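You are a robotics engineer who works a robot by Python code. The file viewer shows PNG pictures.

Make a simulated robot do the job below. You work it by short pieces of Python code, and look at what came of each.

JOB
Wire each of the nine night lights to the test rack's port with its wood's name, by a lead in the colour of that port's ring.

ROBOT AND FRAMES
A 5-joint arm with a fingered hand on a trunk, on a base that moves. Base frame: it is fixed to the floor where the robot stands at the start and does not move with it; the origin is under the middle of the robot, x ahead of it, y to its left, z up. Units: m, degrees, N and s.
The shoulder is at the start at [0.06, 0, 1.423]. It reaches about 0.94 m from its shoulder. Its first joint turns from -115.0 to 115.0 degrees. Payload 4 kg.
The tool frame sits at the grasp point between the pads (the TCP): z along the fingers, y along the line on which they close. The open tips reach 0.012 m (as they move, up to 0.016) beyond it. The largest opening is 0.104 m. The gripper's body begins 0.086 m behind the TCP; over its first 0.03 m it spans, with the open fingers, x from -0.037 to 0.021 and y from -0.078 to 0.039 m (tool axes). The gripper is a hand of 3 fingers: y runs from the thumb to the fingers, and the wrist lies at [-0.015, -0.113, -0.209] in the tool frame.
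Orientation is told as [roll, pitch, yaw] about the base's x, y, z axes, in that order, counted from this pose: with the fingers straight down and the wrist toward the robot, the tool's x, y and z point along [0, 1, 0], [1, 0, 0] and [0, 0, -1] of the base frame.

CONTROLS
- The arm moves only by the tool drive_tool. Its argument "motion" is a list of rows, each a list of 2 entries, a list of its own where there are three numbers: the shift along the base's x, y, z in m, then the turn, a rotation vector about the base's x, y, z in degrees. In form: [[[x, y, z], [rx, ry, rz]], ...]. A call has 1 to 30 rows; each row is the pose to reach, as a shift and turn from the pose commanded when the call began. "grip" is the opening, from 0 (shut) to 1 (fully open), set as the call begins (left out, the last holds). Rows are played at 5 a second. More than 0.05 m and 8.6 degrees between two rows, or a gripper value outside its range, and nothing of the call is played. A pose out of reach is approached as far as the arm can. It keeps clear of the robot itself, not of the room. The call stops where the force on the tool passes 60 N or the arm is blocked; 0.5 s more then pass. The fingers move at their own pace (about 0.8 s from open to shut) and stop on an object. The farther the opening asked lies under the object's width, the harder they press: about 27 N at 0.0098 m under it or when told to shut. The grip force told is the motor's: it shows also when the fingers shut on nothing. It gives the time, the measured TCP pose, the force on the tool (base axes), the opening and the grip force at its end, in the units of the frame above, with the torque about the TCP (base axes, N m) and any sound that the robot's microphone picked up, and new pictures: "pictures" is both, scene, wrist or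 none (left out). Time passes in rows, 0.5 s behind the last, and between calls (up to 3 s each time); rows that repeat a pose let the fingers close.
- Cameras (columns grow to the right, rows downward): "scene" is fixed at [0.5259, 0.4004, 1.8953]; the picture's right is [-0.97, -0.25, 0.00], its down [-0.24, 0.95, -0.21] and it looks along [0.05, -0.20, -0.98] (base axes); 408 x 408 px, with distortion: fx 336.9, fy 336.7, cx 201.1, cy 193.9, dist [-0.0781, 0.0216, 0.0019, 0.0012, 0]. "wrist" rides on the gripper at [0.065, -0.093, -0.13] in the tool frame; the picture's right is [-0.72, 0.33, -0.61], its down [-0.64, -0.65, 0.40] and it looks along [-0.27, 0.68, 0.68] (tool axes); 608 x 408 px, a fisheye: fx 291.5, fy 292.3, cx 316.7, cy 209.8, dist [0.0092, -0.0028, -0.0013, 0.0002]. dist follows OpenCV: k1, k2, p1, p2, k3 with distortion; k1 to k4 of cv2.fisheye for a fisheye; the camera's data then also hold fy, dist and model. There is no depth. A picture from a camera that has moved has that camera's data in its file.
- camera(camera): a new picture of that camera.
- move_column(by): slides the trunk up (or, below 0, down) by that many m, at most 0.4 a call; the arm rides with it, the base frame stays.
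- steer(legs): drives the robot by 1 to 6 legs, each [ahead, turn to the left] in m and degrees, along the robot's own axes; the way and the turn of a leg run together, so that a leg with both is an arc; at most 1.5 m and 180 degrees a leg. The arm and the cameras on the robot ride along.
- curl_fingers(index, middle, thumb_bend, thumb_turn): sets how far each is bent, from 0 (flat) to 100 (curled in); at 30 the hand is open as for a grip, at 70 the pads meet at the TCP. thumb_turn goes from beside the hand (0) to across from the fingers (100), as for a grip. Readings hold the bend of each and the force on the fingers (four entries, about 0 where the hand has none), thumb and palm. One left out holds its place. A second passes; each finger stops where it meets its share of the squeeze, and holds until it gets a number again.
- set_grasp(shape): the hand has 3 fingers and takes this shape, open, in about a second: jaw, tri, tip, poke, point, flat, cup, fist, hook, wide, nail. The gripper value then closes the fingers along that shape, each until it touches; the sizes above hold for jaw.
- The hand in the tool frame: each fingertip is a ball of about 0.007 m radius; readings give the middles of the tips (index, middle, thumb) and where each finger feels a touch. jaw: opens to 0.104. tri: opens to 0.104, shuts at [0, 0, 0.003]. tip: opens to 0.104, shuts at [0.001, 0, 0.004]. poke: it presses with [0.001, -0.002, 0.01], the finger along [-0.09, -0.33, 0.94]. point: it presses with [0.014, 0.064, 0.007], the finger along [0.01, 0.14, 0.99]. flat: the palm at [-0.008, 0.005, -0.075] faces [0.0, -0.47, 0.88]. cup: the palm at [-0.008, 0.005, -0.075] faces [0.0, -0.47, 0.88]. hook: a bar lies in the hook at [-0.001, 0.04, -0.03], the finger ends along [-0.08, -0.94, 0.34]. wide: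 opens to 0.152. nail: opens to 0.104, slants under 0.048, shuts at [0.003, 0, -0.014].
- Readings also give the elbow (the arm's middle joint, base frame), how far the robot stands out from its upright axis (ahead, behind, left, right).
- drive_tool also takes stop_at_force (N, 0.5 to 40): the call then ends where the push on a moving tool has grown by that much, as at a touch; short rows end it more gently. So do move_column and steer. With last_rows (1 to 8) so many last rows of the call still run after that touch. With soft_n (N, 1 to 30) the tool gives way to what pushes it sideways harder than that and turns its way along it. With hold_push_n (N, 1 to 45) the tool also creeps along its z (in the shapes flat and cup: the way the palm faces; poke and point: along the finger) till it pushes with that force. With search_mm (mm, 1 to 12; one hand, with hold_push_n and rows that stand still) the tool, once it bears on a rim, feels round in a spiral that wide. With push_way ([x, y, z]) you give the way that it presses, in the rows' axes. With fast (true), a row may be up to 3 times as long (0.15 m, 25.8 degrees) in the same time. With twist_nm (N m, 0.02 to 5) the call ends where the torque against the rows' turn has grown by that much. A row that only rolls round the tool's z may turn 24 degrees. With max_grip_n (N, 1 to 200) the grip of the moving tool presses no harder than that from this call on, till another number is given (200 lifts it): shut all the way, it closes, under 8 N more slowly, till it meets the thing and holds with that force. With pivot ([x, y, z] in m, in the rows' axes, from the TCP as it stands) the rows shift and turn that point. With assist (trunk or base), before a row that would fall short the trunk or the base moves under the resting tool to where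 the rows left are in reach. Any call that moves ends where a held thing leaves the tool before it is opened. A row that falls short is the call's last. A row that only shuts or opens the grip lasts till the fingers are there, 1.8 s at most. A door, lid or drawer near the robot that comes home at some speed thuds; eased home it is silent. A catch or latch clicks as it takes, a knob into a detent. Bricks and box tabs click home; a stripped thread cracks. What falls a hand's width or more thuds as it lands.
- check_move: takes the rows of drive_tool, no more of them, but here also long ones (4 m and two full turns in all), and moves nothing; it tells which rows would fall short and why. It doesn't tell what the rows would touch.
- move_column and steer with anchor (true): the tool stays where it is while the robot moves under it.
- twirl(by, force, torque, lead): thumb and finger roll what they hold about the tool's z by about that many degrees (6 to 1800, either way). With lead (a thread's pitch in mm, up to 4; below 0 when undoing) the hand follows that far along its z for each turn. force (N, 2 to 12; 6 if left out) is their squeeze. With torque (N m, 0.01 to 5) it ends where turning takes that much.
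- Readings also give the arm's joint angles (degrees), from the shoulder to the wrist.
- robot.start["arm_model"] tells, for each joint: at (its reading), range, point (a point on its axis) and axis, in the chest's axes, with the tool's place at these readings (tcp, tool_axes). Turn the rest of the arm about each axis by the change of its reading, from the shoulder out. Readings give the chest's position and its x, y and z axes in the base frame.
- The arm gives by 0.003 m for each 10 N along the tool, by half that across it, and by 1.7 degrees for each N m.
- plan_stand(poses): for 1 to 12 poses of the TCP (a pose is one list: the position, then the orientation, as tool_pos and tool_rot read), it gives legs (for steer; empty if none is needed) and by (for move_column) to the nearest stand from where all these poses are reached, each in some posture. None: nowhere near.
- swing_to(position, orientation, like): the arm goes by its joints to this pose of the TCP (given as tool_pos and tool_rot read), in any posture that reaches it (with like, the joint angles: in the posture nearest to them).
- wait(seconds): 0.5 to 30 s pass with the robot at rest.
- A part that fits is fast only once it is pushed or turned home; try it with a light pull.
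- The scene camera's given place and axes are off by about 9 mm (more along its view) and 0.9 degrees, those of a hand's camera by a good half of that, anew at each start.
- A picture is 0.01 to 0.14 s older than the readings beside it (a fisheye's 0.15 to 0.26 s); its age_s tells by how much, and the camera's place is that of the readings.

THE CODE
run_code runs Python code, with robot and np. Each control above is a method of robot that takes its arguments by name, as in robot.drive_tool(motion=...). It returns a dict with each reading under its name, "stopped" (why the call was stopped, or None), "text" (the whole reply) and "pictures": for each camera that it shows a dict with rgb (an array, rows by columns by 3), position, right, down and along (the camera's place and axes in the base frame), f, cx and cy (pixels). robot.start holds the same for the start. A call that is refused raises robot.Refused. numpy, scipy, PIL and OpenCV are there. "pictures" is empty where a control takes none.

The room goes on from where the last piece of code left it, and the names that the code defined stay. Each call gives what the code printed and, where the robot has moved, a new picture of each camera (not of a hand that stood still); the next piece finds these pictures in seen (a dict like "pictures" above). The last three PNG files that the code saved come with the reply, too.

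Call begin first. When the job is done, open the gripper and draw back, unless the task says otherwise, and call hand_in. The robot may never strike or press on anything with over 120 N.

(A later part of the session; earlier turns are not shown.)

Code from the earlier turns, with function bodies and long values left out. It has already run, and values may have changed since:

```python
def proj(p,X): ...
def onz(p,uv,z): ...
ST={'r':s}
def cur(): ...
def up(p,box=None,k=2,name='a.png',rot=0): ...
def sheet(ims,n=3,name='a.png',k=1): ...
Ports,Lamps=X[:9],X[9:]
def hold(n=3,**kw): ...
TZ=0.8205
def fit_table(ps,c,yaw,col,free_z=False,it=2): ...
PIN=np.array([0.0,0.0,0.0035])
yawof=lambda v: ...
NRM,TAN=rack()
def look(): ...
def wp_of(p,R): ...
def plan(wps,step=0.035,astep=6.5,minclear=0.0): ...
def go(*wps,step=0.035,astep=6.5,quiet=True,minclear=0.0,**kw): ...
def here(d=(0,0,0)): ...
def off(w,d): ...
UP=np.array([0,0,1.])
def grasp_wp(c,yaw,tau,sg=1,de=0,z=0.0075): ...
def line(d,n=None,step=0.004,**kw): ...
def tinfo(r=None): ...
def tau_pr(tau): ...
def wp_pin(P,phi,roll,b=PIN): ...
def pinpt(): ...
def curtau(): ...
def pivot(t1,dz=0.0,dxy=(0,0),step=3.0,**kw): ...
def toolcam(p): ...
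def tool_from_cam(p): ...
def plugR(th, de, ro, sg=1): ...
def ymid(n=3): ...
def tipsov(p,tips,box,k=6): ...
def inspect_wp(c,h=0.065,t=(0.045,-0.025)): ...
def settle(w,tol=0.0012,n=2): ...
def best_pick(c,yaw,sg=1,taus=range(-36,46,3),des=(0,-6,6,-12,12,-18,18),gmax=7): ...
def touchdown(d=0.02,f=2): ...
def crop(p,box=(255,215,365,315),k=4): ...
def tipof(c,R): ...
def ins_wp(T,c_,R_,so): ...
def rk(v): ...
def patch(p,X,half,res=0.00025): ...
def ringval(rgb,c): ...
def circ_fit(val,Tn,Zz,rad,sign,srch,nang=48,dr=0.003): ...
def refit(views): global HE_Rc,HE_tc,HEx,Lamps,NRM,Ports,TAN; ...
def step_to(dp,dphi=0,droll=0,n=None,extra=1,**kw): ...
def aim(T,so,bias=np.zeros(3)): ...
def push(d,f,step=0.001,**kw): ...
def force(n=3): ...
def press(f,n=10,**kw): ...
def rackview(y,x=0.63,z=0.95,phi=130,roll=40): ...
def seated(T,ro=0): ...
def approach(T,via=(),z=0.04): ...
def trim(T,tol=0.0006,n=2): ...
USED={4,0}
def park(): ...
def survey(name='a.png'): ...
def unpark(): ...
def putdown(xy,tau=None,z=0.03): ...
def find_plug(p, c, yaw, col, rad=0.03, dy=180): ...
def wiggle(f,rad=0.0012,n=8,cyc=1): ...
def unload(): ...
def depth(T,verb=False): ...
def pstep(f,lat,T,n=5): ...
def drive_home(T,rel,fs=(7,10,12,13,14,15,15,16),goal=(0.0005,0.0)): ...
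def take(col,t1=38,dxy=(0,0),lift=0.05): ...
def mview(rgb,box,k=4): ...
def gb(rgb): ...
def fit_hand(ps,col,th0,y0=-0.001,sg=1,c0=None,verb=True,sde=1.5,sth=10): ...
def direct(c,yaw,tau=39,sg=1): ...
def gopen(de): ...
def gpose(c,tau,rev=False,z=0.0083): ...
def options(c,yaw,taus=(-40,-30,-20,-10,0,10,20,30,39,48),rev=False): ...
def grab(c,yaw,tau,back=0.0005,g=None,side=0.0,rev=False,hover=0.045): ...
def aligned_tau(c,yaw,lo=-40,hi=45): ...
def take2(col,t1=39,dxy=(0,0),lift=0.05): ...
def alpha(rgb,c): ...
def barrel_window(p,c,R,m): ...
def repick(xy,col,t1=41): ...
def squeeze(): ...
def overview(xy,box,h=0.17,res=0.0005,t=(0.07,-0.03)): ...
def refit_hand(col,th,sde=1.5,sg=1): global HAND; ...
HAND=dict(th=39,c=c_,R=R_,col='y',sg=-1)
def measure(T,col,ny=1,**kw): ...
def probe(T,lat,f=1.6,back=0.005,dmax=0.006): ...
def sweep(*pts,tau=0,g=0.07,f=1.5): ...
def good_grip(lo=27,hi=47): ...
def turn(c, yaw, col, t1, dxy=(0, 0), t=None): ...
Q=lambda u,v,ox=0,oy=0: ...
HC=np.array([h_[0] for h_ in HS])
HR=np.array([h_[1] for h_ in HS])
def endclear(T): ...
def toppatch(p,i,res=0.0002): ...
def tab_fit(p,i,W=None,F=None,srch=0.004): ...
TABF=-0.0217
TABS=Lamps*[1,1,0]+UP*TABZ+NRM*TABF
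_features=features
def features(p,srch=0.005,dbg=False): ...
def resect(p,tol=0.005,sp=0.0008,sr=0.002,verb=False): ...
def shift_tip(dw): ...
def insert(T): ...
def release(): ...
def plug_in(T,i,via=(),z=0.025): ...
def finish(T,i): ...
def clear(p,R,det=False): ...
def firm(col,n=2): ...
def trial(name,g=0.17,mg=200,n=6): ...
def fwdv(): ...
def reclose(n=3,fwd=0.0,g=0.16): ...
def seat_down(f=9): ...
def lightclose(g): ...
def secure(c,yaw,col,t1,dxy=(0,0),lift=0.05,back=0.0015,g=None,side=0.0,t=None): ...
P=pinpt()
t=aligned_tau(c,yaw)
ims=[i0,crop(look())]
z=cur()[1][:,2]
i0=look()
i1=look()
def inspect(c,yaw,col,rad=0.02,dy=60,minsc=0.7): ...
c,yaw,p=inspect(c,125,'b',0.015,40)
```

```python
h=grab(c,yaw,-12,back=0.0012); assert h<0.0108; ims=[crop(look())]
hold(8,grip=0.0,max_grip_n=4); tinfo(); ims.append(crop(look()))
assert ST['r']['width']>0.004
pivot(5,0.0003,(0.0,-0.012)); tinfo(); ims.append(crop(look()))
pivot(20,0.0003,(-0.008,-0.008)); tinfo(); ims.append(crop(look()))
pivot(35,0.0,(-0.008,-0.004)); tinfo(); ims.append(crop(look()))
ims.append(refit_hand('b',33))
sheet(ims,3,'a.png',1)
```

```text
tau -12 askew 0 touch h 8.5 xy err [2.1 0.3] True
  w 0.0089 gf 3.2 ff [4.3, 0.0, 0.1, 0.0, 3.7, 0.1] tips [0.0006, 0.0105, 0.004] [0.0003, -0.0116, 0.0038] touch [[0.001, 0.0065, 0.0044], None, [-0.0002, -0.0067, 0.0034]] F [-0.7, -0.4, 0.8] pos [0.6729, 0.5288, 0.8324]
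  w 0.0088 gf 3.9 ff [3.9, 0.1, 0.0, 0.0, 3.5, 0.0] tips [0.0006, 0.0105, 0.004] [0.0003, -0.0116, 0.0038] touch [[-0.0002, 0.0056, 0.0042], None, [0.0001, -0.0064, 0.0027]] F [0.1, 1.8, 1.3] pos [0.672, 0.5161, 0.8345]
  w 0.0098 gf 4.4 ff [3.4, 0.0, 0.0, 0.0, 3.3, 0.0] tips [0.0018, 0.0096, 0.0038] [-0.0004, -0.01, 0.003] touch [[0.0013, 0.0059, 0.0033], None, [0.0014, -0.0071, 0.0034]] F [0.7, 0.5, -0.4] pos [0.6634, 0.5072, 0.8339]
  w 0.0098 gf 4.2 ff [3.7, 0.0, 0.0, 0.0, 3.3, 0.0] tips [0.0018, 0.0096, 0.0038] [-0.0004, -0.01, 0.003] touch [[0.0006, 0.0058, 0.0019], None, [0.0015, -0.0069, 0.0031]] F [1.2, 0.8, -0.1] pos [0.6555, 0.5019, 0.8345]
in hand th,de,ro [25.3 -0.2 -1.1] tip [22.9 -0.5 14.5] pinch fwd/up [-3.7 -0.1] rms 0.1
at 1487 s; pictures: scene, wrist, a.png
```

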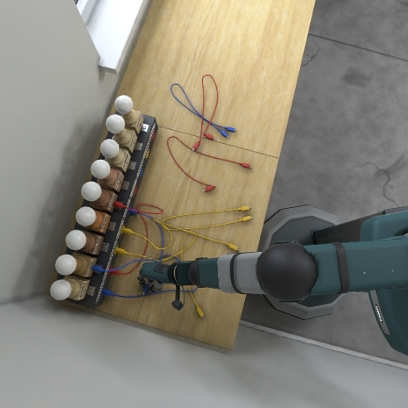

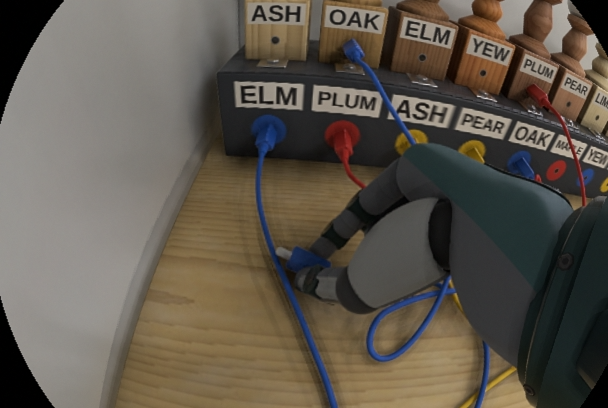

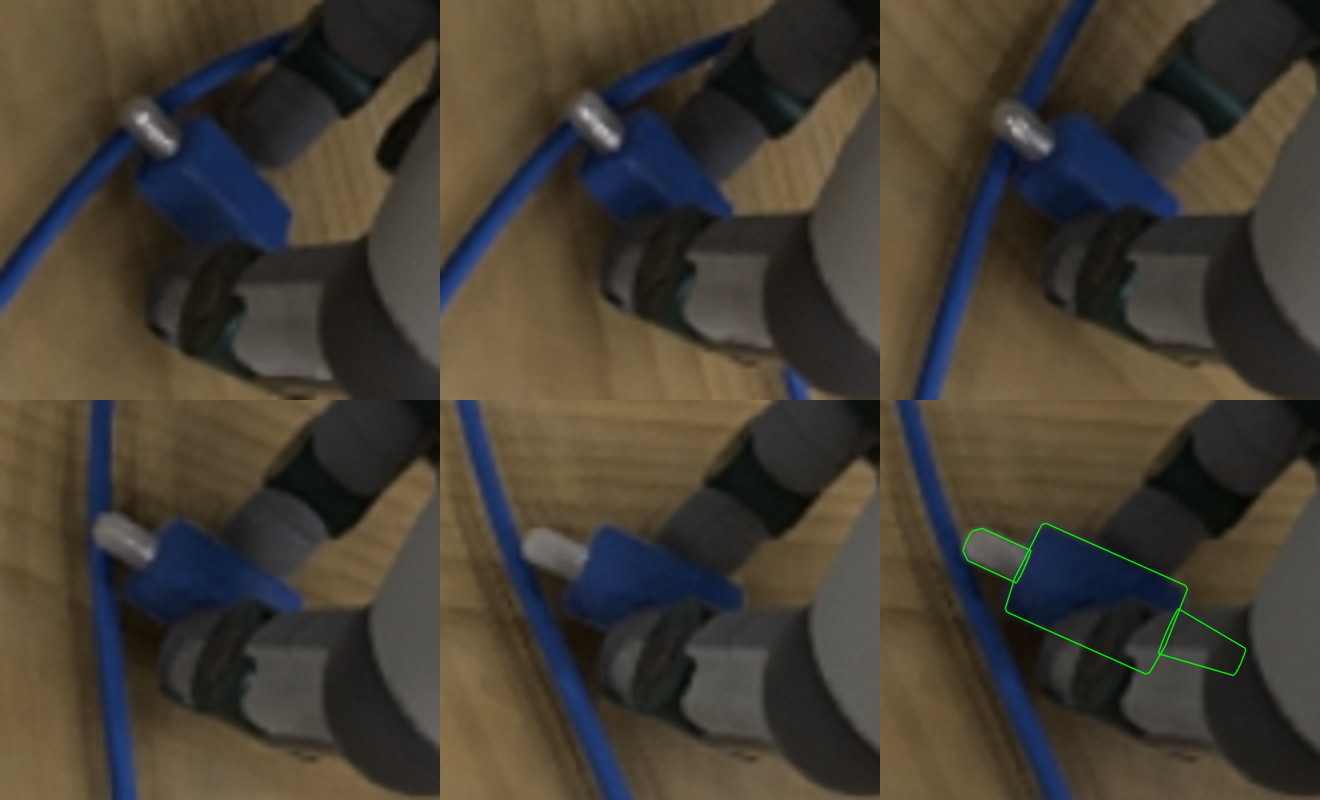

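```python
touchdown(0.005,1.5); line(UP*0.0006); hold(5,grip=0.0,max_grip_n=200); tinfo(); ims=[refit_hand('b',30)]
line(UP*0.012,step=0.004); ims.append(refit_hand('b',30)); print(good_grip()); tinfo(); endclear(Lamps[2])
sheet(ims,3,'a.png',1)
```

```text
w 0.0083 gf 12.2 ff [10.6, 0.0, 0.0, 0.0, 10.4, 0.0] tips [0.0008, 0.0101, 0.0043] [-0.0005, -0.0099, 0.0019] touch [[-0.0004, 0.0067, 0.0032], None, [0.0002, -0.0064, 0.0032]] F [-0.3, 0.4, 0.3] pos [0.6565, 0.5026, 0.8334]
in hand th,de,ro [28.9 -0.4 -0.8] tip [21.9 -0.3 15.5] pinch fwd/up [-3.2  0.1] rms 0.09 
in hand th,de,ro [28.2 -0.6 -0.8] tip [21.7  0.2 16. ] pinch fwd/up [-3.3 -0.7] rms 0.1 
False
  w 0.0082 gf 12.7 ff [10.6, 0.1, 0.0, 0.1, 10.5, 0.0] tips [0.0008, 0.0101, 0.0043] [-0.0005, -0.0099, 0.0019] touch [[0.0009, 0.006, 0.0037], None, [-0.0002, -0.0058, 0.0033]] F [-0.4, -0.1, 0.0] pos [0.6554, 0.5019, 0.8448]
[ 14.  72.  57.  28. 120.] {'table': (0.0875, 0), 'rack': (0.002, 0), 'lamps': (0.0132, 0), 'bulbs': (0.0471, 13), 'wall': (0.1938, 5), 'plugs': (0.0461, 2)}
at 1493 s; pictures: scene, wrist, a.png
```

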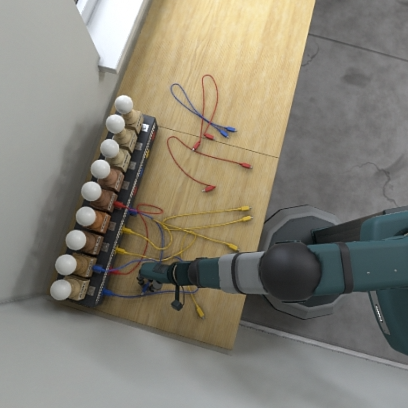

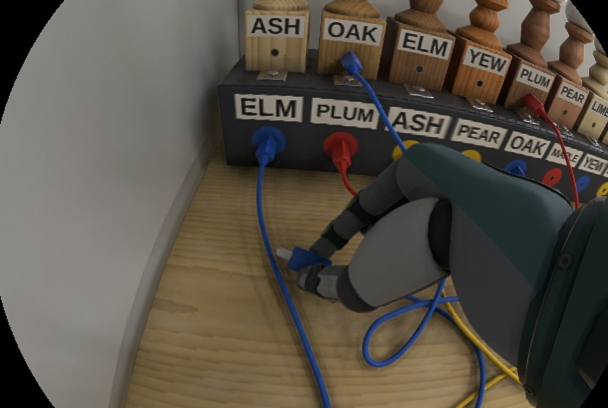

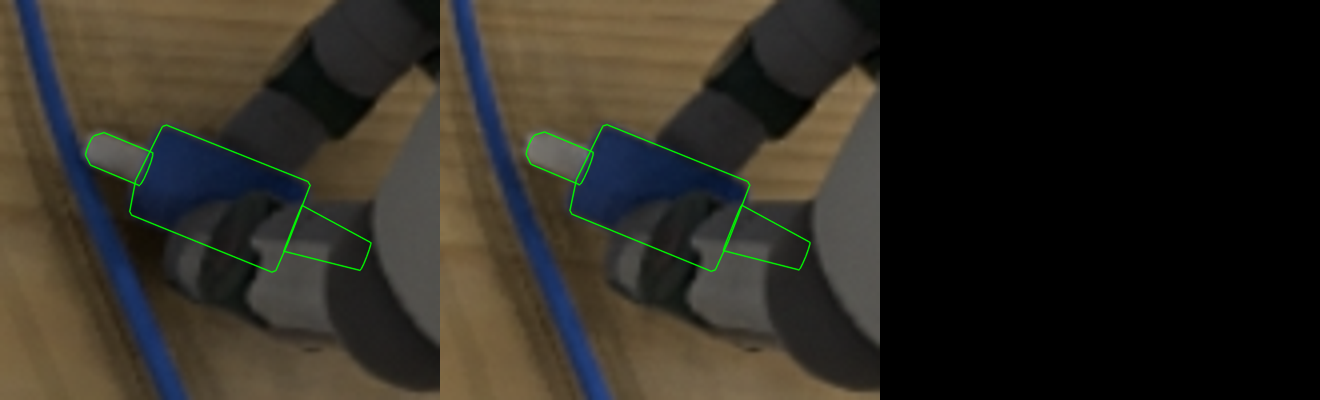

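```python
r=hold(3,grip=0.045); tinfo(); r=hold(5,grip=0.0); tinfo(); ims=[refit_hand('b',28)]; print(good_grip(25)); endclear(Lamps[2])
sheet(ims,3,'a.png',1)
```

```text
w 0.0094 gf 5.4 ff [4.3, 0.1, 0.0, 0.1, 4.2, 0.0] tips [0.0013, 0.0106, 0.0042] [0.0017, -0.0112, 0.0019] touch [[0.0013, 0.0061, 0.003], None, [0.0009, -0.0059, 0.0027]] F [-0.8, 0.2, 0.7] pos [0.6554, 0.5019, 0.8448]
  w 0.0084 gf 11.9 ff [10.3, 0.0, 0.0, 0.0, 10.2, 0.1] tips [0.0019, 0.0096, 0.0039] [0.0004, -0.0101, 0.0017] touch [[0.0016, 0.0065, 0.002], None, [0.0015, -0.0056, 0.0031]] F [-0.1, 0.6, 0.4] pos [0.6553, 0.5019, 0.8448]
in hand th,de,ro [26.6 -0.3 -1. ] tip [22.7 -0.1 14.5] pinch fwd/up [-3.5  0.3] rms 0.1 
False
[ 14.  73.  55.  30. 118.] {'table': (0.0868, 0), 'rack': (0.0013, 0), 'lamps': (0.0129, 0), 'bulbs': (0.0438, 13), 'wall': (0.1932, 5), 'plugs': (0.0459, 2)}
at 1497 s; pictures: scene, wrist, a.png
```

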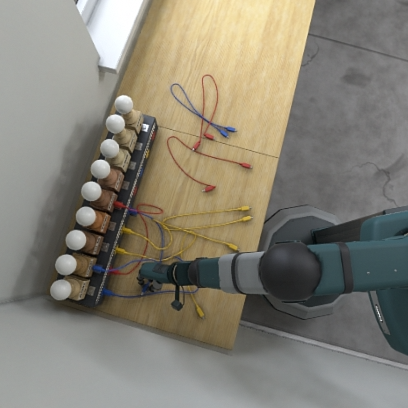

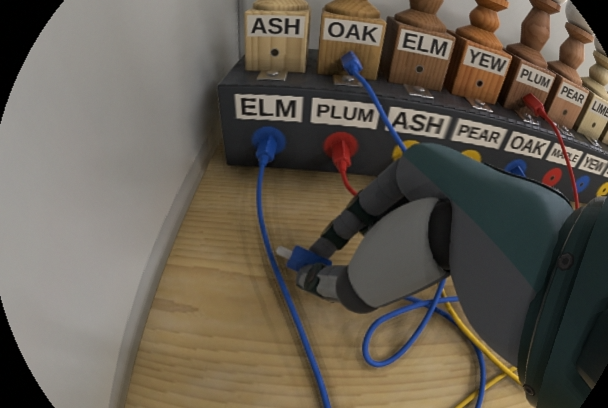

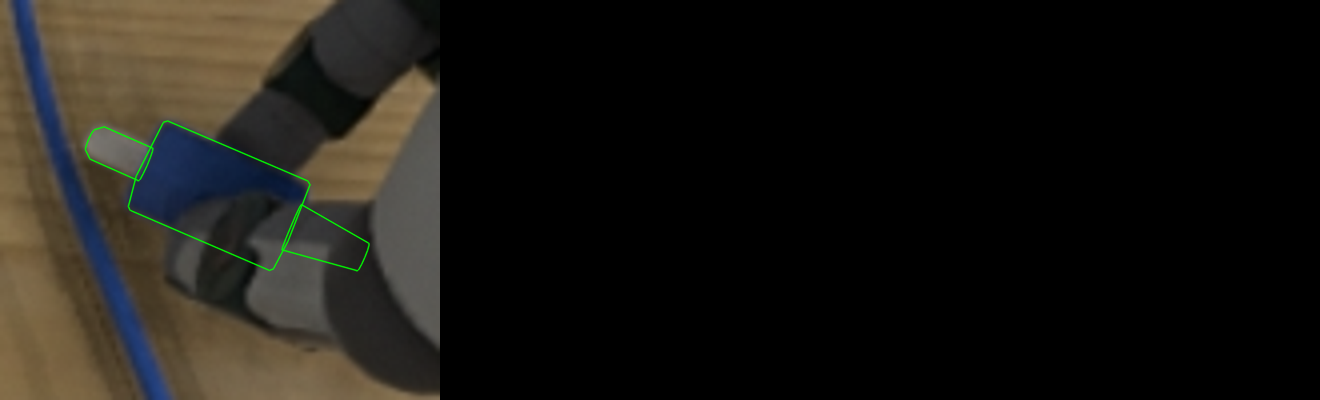

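```python
line(UP*0.05,step=0.008); i0=refit_hand('b',27)
T=Lamps[2]; ims=[i0]+approach(T,via=[(np.array([0.63,0.48,0.97]),140,70),(np.array([0.66,0.42,0.98]),148,110)],z=0.025); tinfo()
sheet(ims,3,'a.png',1); up(look(),None,1.5,'b.png')
```

```text
in hand th,de,ro [26.2 -1.  -1.4] tip [23.  -0.4 14.5] pinch fwd/up [-3.8  0.3] rms 0.11 barrel
F [-0.3 -0.  -0.7]
th,de [20.  -0.2] tip rel [-12.8  -1.3   4. ] dir [-5.1  4.5] feat 3 shift 0.7
th,de [20.5 -0.8] tip rel [-5.6  1.6 -1.1] dir [0.7 0.1] feat 1 shift 0.0
  w 0.0065 gf 26.9 ff [25.6, 0.0, 0.1, 0.0, 25.6, 0.1] tips [0.0008, 0.0105, 0.0045] [0.0007, -0.0091, 0.0013] touch [[0.0011, 0.0065, 0.003], None, [0.0013, -0.0048, 0.0031]] F [-0.4, 0.3, 0.5] pos [0.773, 0.418, 0.9258]
at 1510 s; pictures: scene, wrist, a.png, b.png
```

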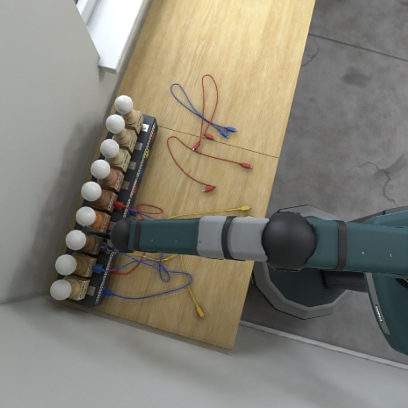

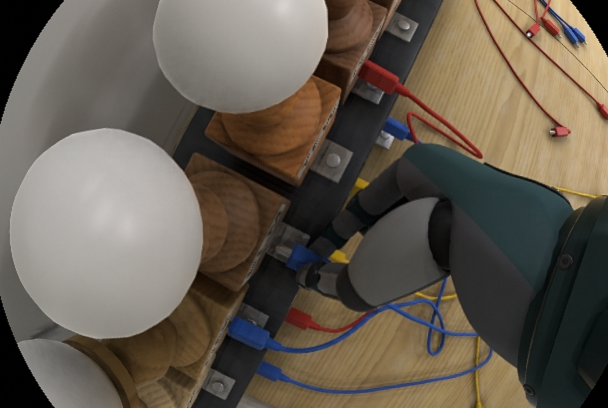

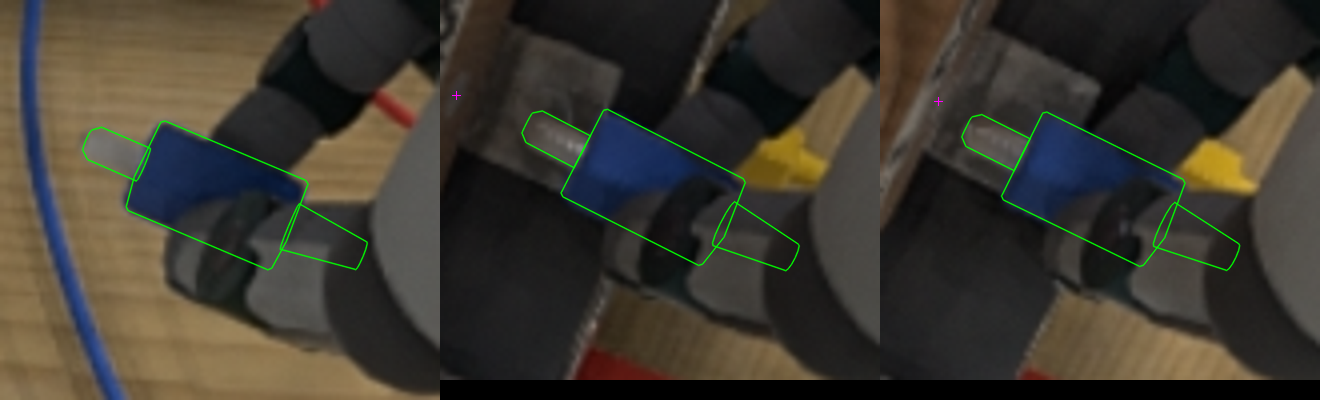

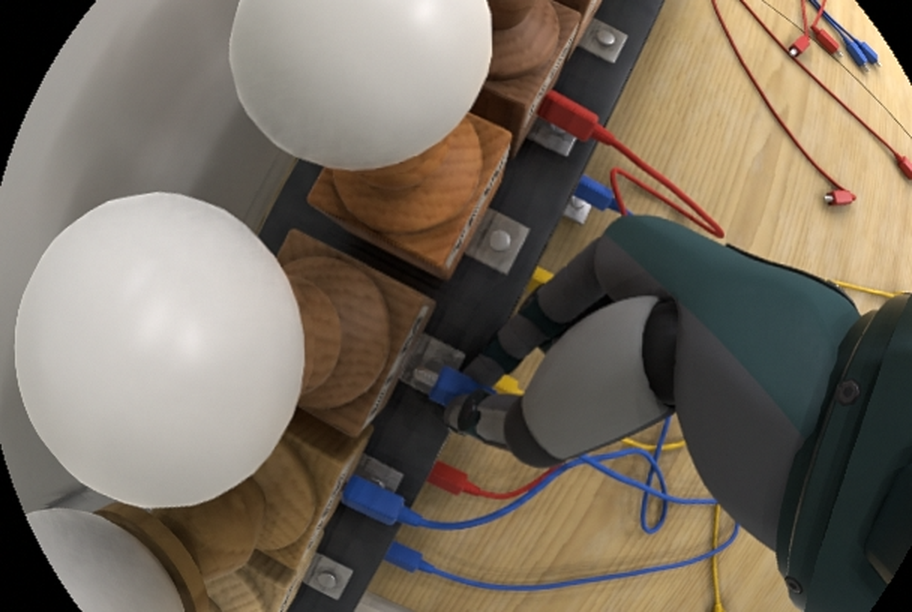

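```python
endclear(T); print(clear(*cur(),True)); print(HC.round(3),HR)
im=measure(T,'b',ny=2); pr,o,d=resect(look(),0.006,verb=True); print(o)
up(HAND['p'],(230,200,370,320),7,'a.png')
```

```text
[ 15.  77.  46.  41. 114.] {'table': (0.0887, 0), 'rack': (0.0032, 0), 'lamps': (0.0131, 0), 'bulbs': (0.0347, 13), 'wall': (0.1924, 5), 'plugs': (0.0478, 2)}
{'table': (0.0879, 0), 'rack': (0.0035, 0), 'lamps': (0.0296, 0), 'bulbs': (0.04, 13), 'wall': (0.1913, 5), 'plugs': (0.0471, 5)}
[[ 0.     0.022 -0.008]
 [ 0.002  0.031 -0.031]
 [ 0.005  0.029 -0.075]
 [-0.01   0.03  -0.032]
 [-0.013  0.028 -0.072]
 [ 0.    -0.022 -0.014]
 [ 0.    -0.034 -0.046]
 [-0.002 -0.035 -0.085]
 [-0.008  0.005 -0.09 ]
 [-0.008 -0.04  -0.115]
 [-0.015 -0.047 -0.121]
 [-0.015 -0.077 -0.161]
 [-0.015 -0.113 -0.209]
 [ 0.072 -0.105 -0.143]] [0.008  0.0095 0.013  0.0095 0.014  0.0085 0.012  0.022  0.026  0.033  0.034  0.042  0.05   0.022 ]
th,de [20.4 -0.7] tip rel [-5.6  1.5 -1.4] dir [0.5 0.1] feat 1 shift 0.0
resect: too few 1
[(21, array([345.5735, 167.4934]))]
at 1511 s; pictures: scene, wrist, a.png
```

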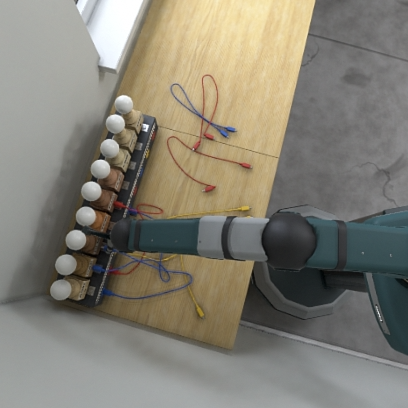

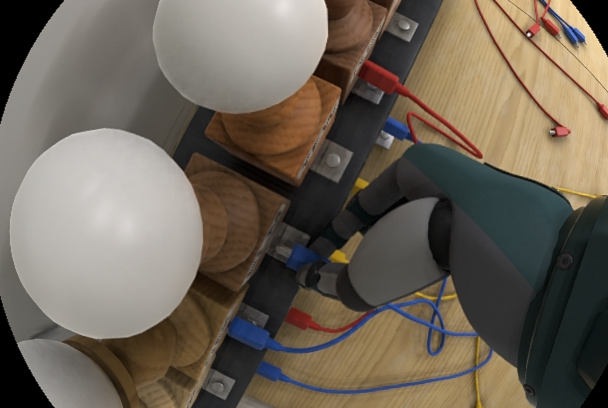

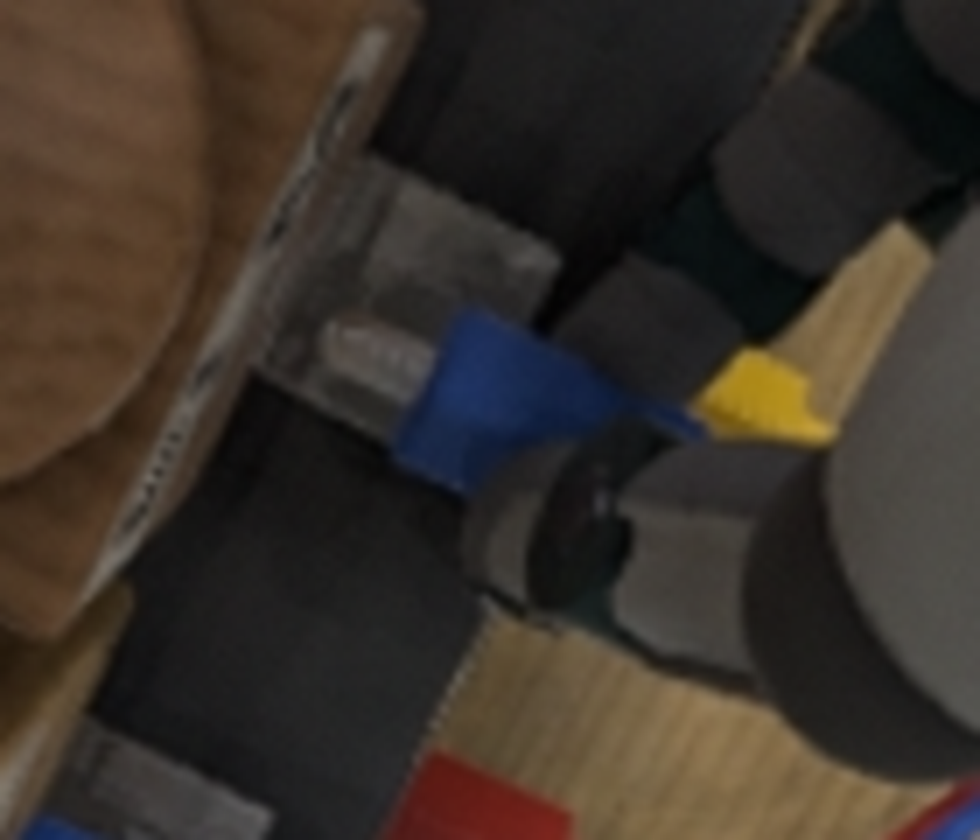

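```python
p=look()
for i in range(9):
    v=TABS[i]-p['position']; 
    try: r=tab_fit(p,i,0.0118,TABF,0.0035)
    except Exception as e: r=str(e)
    print(i,round(-v[2]/np.linalg.norm(v),2),proj(p,TABS[i]).round(),None if r is None else np.round(r,4) if not isinstance(r,str) else r)
print(TABF)
sheet([np.clip(toppatch(p,i)[0] if isinstance(toppatch(p,i),tuple) else toppatch(p,i),0,255).astype(np.uint8) for i in range(6)],6,'a.png',1)
```

```text
0 0.78 [229. 391.] [-0.0012 -0.022   0.0123  0.6092]
1 0.9 [261. 330.] None
2 0.99 [302. 252.] None
3 0.98 [345. 167.] [-0.0001 -0.022   0.012   0.5879]
4 0.89 [384.  91.] [ 0.0018 -0.0221  0.0108  0.0063]
5 0.76 [414.  32.] [ 0.0007 -0.0221  0.0123  0.4505]
6 0.65 [435. -11.] None
7 0.55 [451. -43.] None
8 0.48 [462. -66.] None
-0.0217
at 1512 s; pictures: scene, wrist, a.png
```

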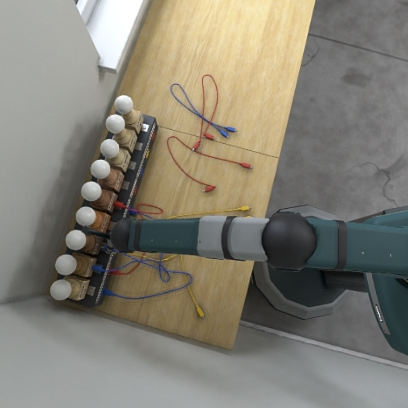

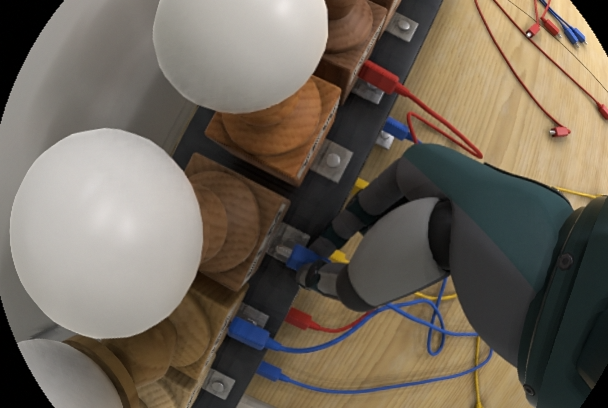

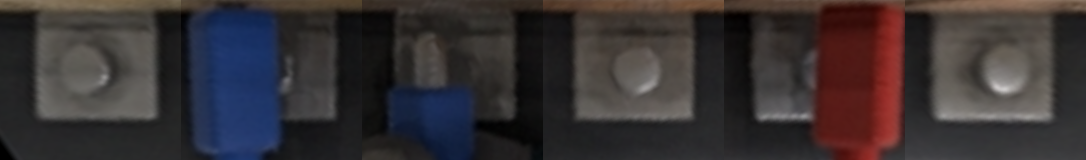

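```python
def features(p,srch=0.005,dbg=False):
    o=_features(p,srch)
    for i in range(9):
        v=TABS[i]-p['position']
        if -v[2]/np.linalg.norm(v)<0.6 or (9+i) in USED: continue
        r=tab_fit(p,i,0.0118,TABF,0.0035)
        if r and r[3]>0.25 and -0.0004<r[2]-0.0118<0.0008: o.append((18+i,proj(p,TABS[i]+TAN*(r[0]+np.sign(v@TAN)*max(0,r[2]-0.0119))+NRM*(r[1]-TABF))))
    return o
im=measure(T,'b'); ok,ims=insert(T); print(ok)
if ok: ims.append(finish(T,11))
sheet([im]+ims,3,'a.png',1)
```

```text
th,de [20.3 -0.6] tip rel [-5.3  1.9 -0.9] dir [0.5 0.1] feat 3 shift 0.7
th,de [20.4 -0.7] tip rel [-5.9  0.6 -1. ] dir [0.5 0.1] feat 3 shift 1.6
th,de [20.1 -0.2] tip rel [-5.6 -0.3 -0.6] dir [0. 0.] feat 3 shift 1.3
probe [0.  0.3] -> [ 0.2 -1.1 -0.4] stop tips 0.0008 -0.0001
probe [ 0.3 -2. ] -> [ 1.  -1.9 -2. ] stop tips 0.0008 0.0013
probe [-0.3  2. ] -> [-0.7 -1.3  1.5] stop tips 0.0008 0.0013
probe [1.8 0.3] -> [0.6 2.3 0.2] stop tips 0.0008 0.0016
probe [-1.8 -0.3] -> [ 2.5 -1.8  0. ] stop tips 0.0008 0.0016
probe [0. 0.] -> [ 2.8 -0.7 -1.5] stop tips 0.0008 0.0
 p 5 rel [ 3.3  1.5 -0.6] F [-3.9 -0.2 -1.7] tx 0.0008 0.0014  
 p 8 rel [ 4.3 -0.5  1.2] F [-6.7 -0.9 -4.1] tx 0.0008 0.0014  
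 p 10 rel [ 5.3  2.8 -0.4] F [-9.  -1.9 -1.7] tx 0.0008 0.0003  
 p 12 rel [ 8.6 -0.7  0.9] F [-8.5 -1.  -2.3] tx 0.0008 0.0003  
 p 13 rel [11.3 -0.3  0.3] F [-11.   -2.6  -2.2] tx 0.0008 -0.0012  snap
 p 13 rel [11.3 -0.6  0.3] F [-12.1  -2.5  -2. ] tx 0.0008 0.0  
unloaded [ 0.6 -0.2 -1.3]
True
at 1580 s; pictures: scene, wrist, a.png
```

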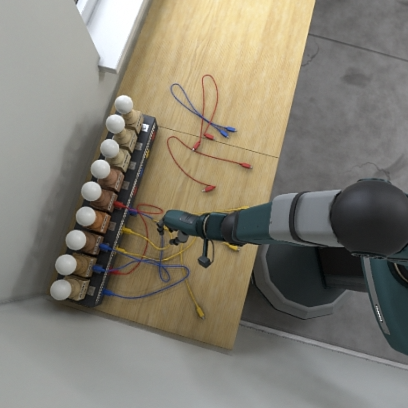

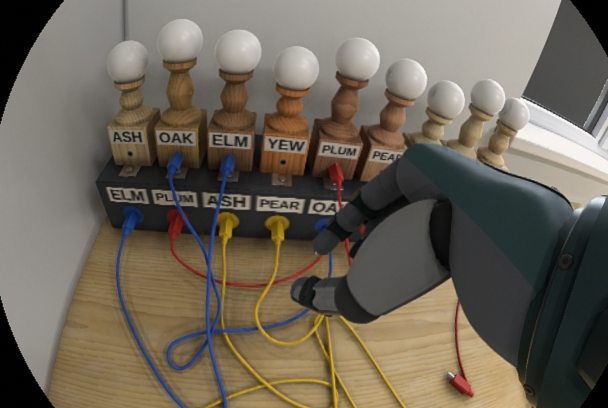

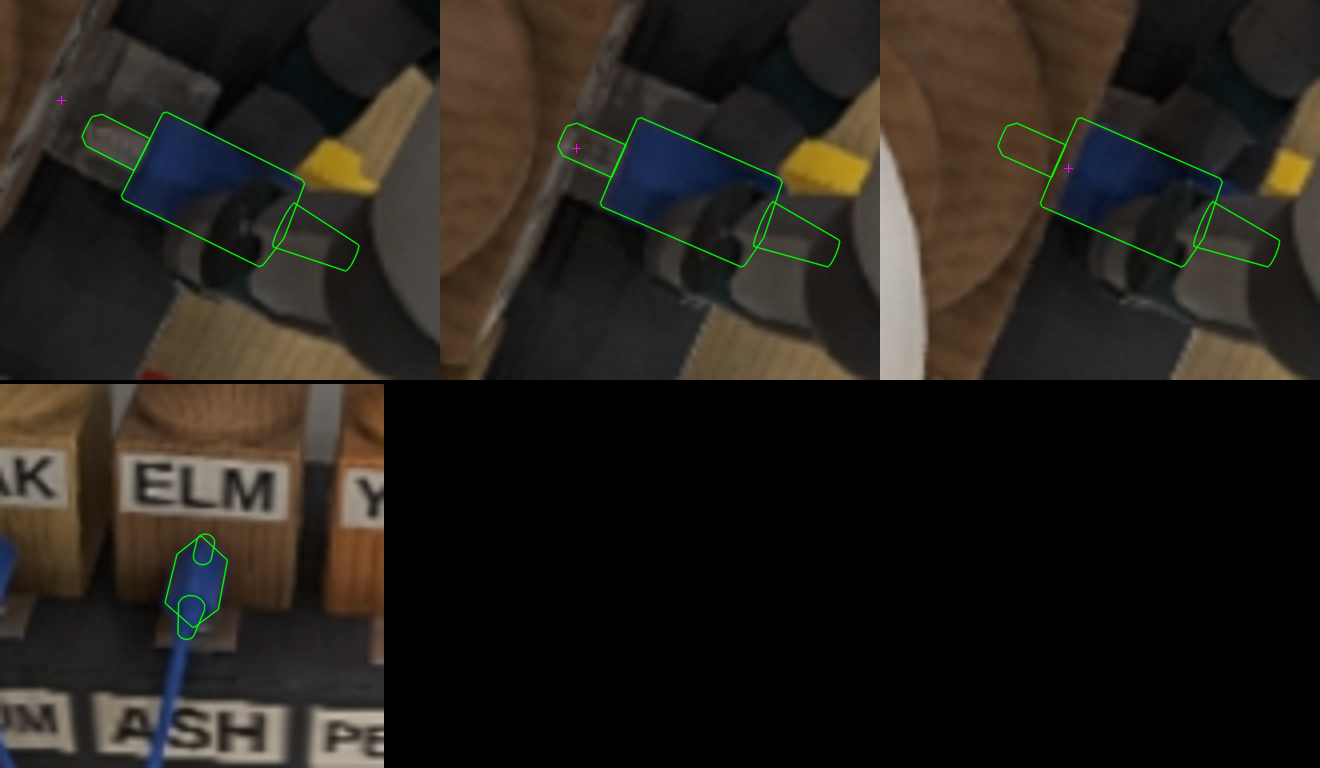

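```python
ps=survey('a.png'); unpark()
img,pr=overview(np.array([0.50,0.47,0]),(0.36,0.72,0.28,0.64),h=0.15,res=0.0005); up(img,None,1,'b.png')
```

```text
at 1592 s; pictures: scene, wrist, a.png, b.png
```

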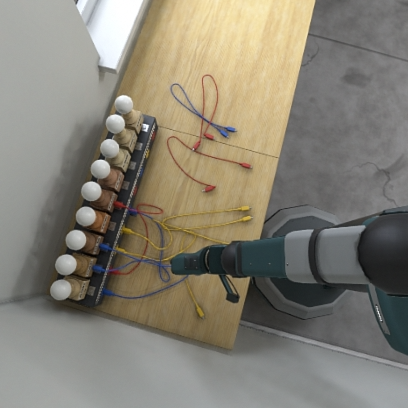

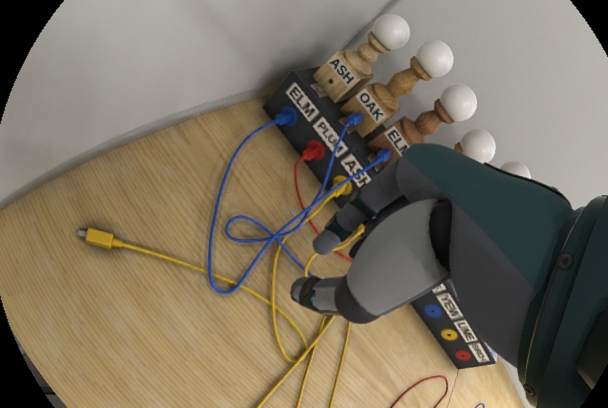

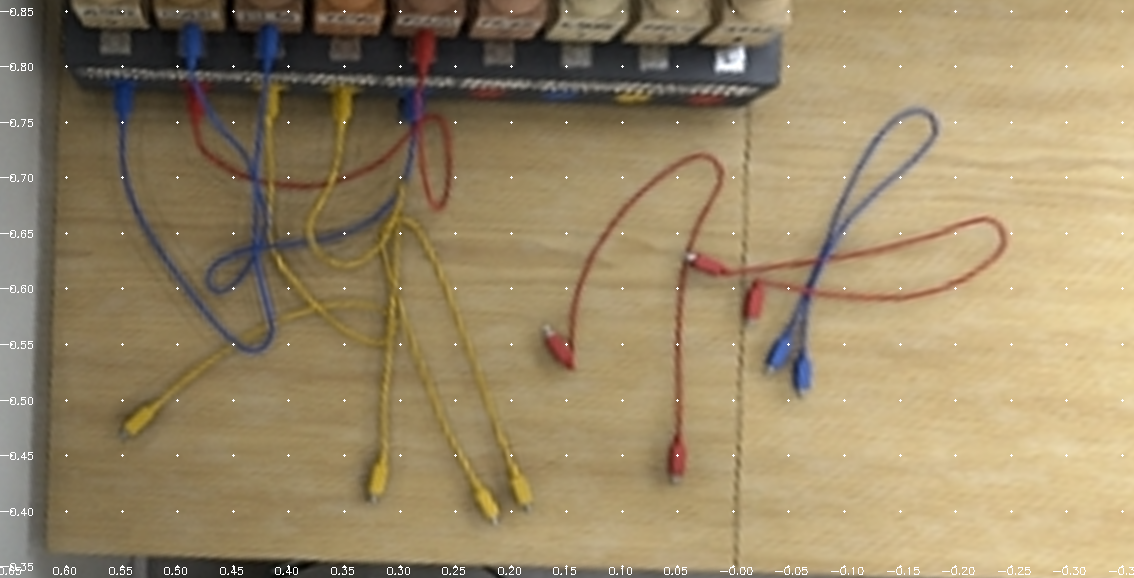

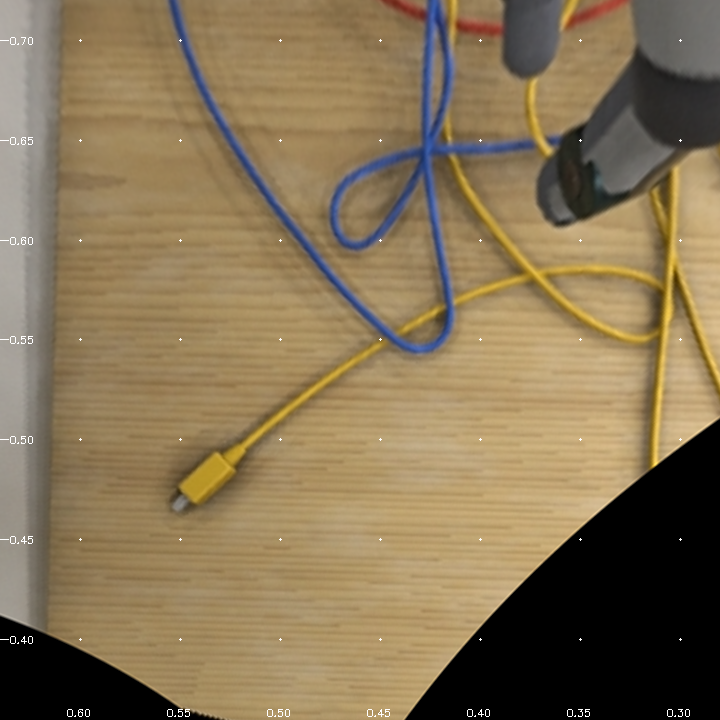

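```python
def pinfo():
    c_,R_=HAND['c'],HAND['R']; return (PIN-c_)@R_[:,0]*1e3,(PIN-c_)@R_[:,2]*1e3,np.degrees(np.arcsin(R_[1,0]))
def secure(c,yaw,col,t1,dxy=(0,0),lift=0.012,back=0.0012,g=None,side=0.0,t=None):
    t=aligned_tau(c,yaw,hi=t1+3) if t is None else t; h=grab(c,yaw,t,back=back,g=g,side=side); assert h<0.0112
    ims=[crop(look())]
    hold(8,grip=0.0,max_grip_n=4); r=ST['r']; print('light',r['width'],r['grip_force'],r['finger forces'][0]); assert r['finger forces'][0]>1.5
    if abs(curtau()-t1)>3: pivot(t1,0.0006,dxy); touchdown(0.005,1.5); line(UP*0.0005)
    tt=curtau(); ims.append(refit_hand(col,tt-4))
    hold(5,grip=0.0,max_grip_n=200 if pinfo()[1]>-3.2 else 14); tinfo()
    line(UP*lift,step=0.004); ims.append(refit_hand(col,HAND['th'])); print('gf',ST['r']['grip_force']); return ims
c,yaw,p=inspect(np.array([0.48,0.537,0]),133,'y',0.015,30); print(options(c,yaw))
ims=secure(c,yaw,'y',37,dxy=(-0.005,-0.015)); endclear(Lamps[0]); sheet(ims,3,'a.png',1)
```

```text
plug [0.4808 0.5351 0.8257] 131.7 d-psi 100 score 0.97 rms 0.08
[(-40, -33, np.True_, 0.009), (-30, -25, np.True_, 0.01), (-20, -15, np.True_, 0.011), (-10, -2, np.True_, 0.012), (0, 12, np.True_, 0.012), (10, 26, np.True_, 0.012), (20, 38, np.True_, 0.011), (30, 48, np.True_, 0.01), (39, 54, np.True_, 0.009), (48, 59, np.True_, 0.008)]
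tau -8.258684755093569 askew 0 touch h 8.7 xy err [1.5 1.4] True
light 0.0086 4.2 5.0
in hand th,de,ro [33.9 -4.1 -0.3] tip [19.9 -2.3 19.9] pinch fwd/up [-4.  -2.5] rms 0.12 barrel
  w 0.0062 gf 12.0 ff [9.5, 0.0, 0.0, 0.0, 9.5, 0.0] tips [0.0004, 0.0071, 0.0041] [0.0015, -0.0101, 0.0018] touch [[0.0008, 0.0058, 0.004], None, [0.0018, -0.006, 0.0029]] F [0.1, 0.1, 0.3] pos [0.478, 0.5183, 0.831]
in hand th,de,ro [32.4 -4.2 -0.8] tip [19.7 -1.8 20.5] pinch fwd/up [-4.  -3.8] rms 0.12 barrel
gf 12.2
[  5.  79.  45.  32. 137.] {'table': (0.0864, 0), 'rack': (0.0009, 0), 'lamps': (0.0155, 5), 'bulbs': (0.0267, 13), 'wall': (0.0708, 5), 'plugs': (0.0023, 1)}
at 1614 s; pictures: scene, wrist, a.png
```

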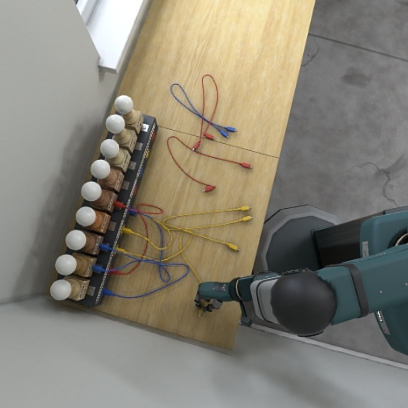

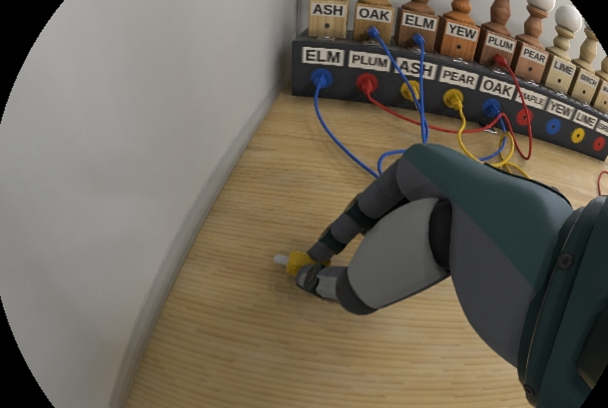

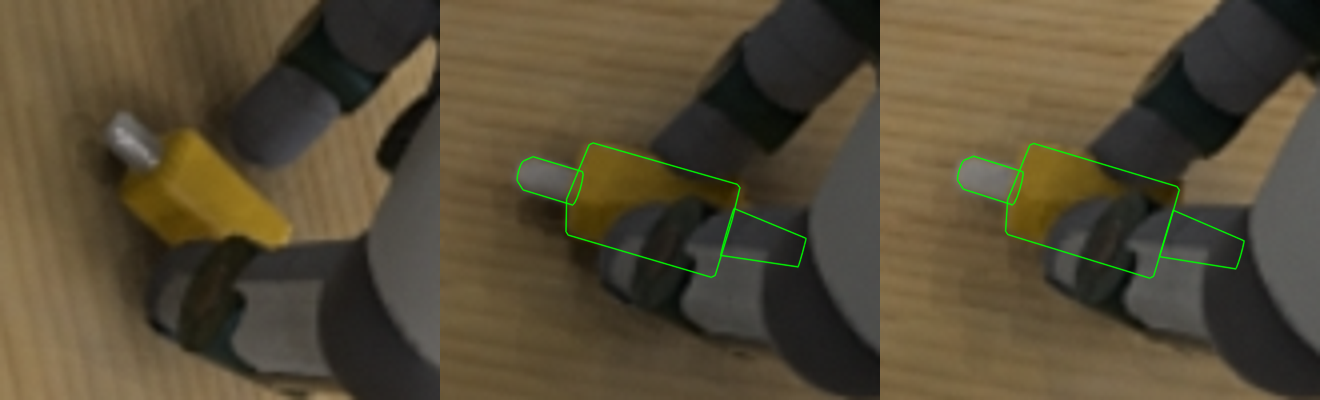

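```python
def wmean(n=3):
    ws=[]
    for i in range(n): r=hold(1); ws.append(r['fingertips'][0][1]-r['fingertips'][2][1])
    return round(np.mean(ws)*1e3,1),ST['r']['width']
def lowclose(fwd=0.0,g=0.135,f=3,mg=4):
    hold(3,grip=g,max_grip_n=200)
    if abs(fwd)>1e-4: line(fwdv()*fwd)
    r=hold(7,hold_push_n=f,push_way=[0,0,-1]); print('pressed',r['tool_pos'],r['ft_force'])
    r=hold(7,grip=0.0,max_grip_n=mg); print('closed',r['ft_force'],r['grip_force'],wmean())
    line(UP*(0.0003*f+0.0002))
touchdown(0.02,1.5); lowclose(0.0012); ims=[refit_hand('y',35)]
hold(5,grip=0.0,max_grip_n=200); tinfo(); line(UP*0.01,step=0.004); ims.append(refit_hand('y',35)); print(wmean()); tinfo(); endclear(Lamps[0]); sheet(ims,3,'a.png',1)
```

```text
pressed [0.4776, 0.5209, 0.8319] [0.4, -1.5, 4.1]
closed [-0.9, -1.8, 4.1] 4.2 (np.float64(22.0), 0.0101)
in hand th,de,ro [47.6 -8.4  0.1] tip [17.7 -4.1 26.7] pinch fwd/up [-7.6 -2.6] rms 0.16 barrel
  w 0.0083 gf 12.5 ff [9.7, 0.0, 0.0, 0.0, 10.4, 0.0] tips [0.0008, 0.0087, 0.0039] [0.0014, -0.0114, 0.0013] touch [[-0.0001, 0.006, 0.0023], None, [0.0011, -0.008, 0.0045]] F [0.2, 0.0, 0.6] pos [0.4772, 0.5203, 0.8306]
in hand th,de,ro [44.3 -7.2 -0.5] tip [18.1 -3.  27.3] pinch fwd/up [-8.  -4.4] rms 0.15 barrel
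(np.float64(20.1), 0.0083)
  w 0.0083 gf 12.5 ff [9.7, 0.0, 0.0, 0.0, 9.6, 0.0] tips [0.0008, 0.0087, 0.0039] [0.0014, -0.0114, 0.0013] touch [[-0.0002, 0.0065, 0.0023], None, [0.0018, -0.0069, 0.0026]] F [-0.5, 0.0, 0.8] pos [0.4781, 0.521, 0.8393]
[  4.  75.  57.  18. 150.] {'table': (0.0827, 3), 'rack': (-0.0023, 0), 'lamps': (0.0211, 5), 'bulbs': (0.0481, 13), 'wall': (0.0736, 5), 'plugs': (0.012, 1)}
at 1629 s; pictures: scene, wrist, a.png
```

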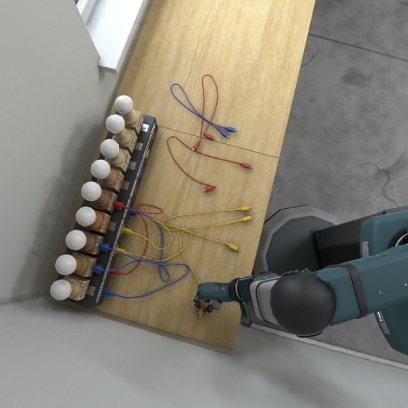

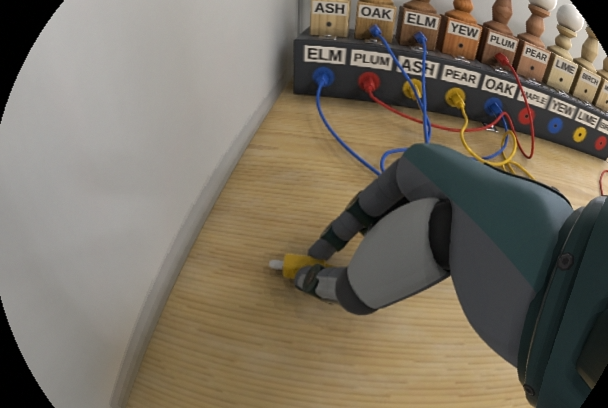

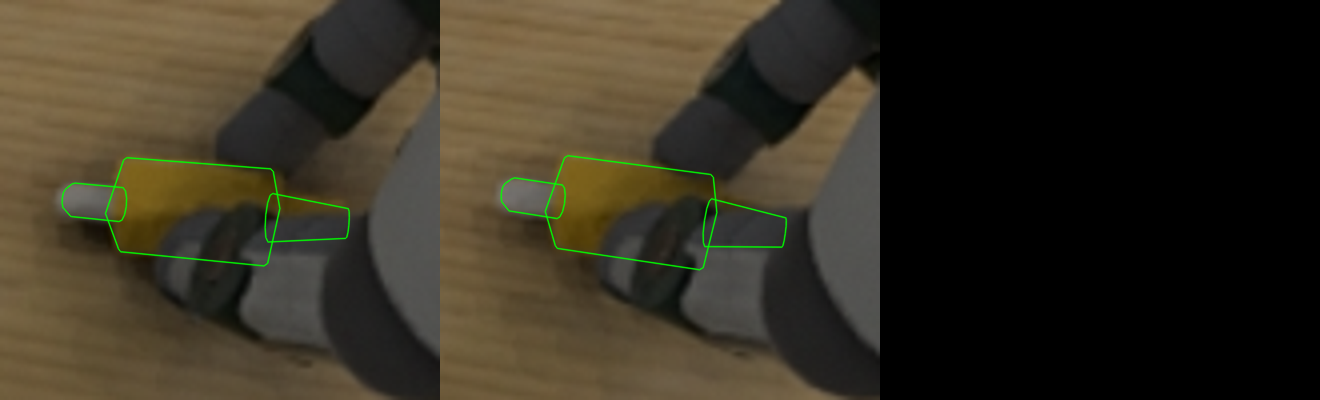

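```python
touchdown(0.02,1.5); P=pinpt(); hold(4,grip=0.22); line(UP*0.03,step=0.008)
c,yaw,p=inspect(P,115,'y',0.03,60); t=aligned_tau(c,yaw)
h=grab(c,yaw,t,back=-0.0005); assert h<0.0112; ims=[crop(look())]
hold(2,grip=0.14); r=hold(6,hold_push_n=2.5,push_way=[0,0,-1]); r=hold(7,grip=0.0,max_grip_n=4); print(r['ft_force'],wmean()); line(UP*0.001); ims.append(refit_hand('y',t))
pivot(36,0.0003,(0.02,0.008)); print(wmean()); ims.append(refit_hand('y',30))
sheet(ims,3,'a.png',1)
```

```text
plug [0.4775 0.5349 0.8257] 110.0 d-psi 78 score 0.97 rms 0.09
tau 6.993343343205539 askew 0 touch h 7.6 xy err [0.3 1.4] True
[-0.7, 0.2, 3.1] (np.float64(23.7), 0.0146)
in hand th,de,ro [12.5  2.2 -0.7] tip [22.  -0.2  8.5] pinch fwd/up [-0.8 -0.1] rms 0.12 barrel
(np.float64(23.7), 0.0151)
in hand th,de,ro [30.3 -1.7 -1.4] tip [19.4 -3.7 12.4] pinch fwd/up [0.4 2.2] rms 0.09 barrel
at 1654 s; pictures: scene, wrist, a.png
```

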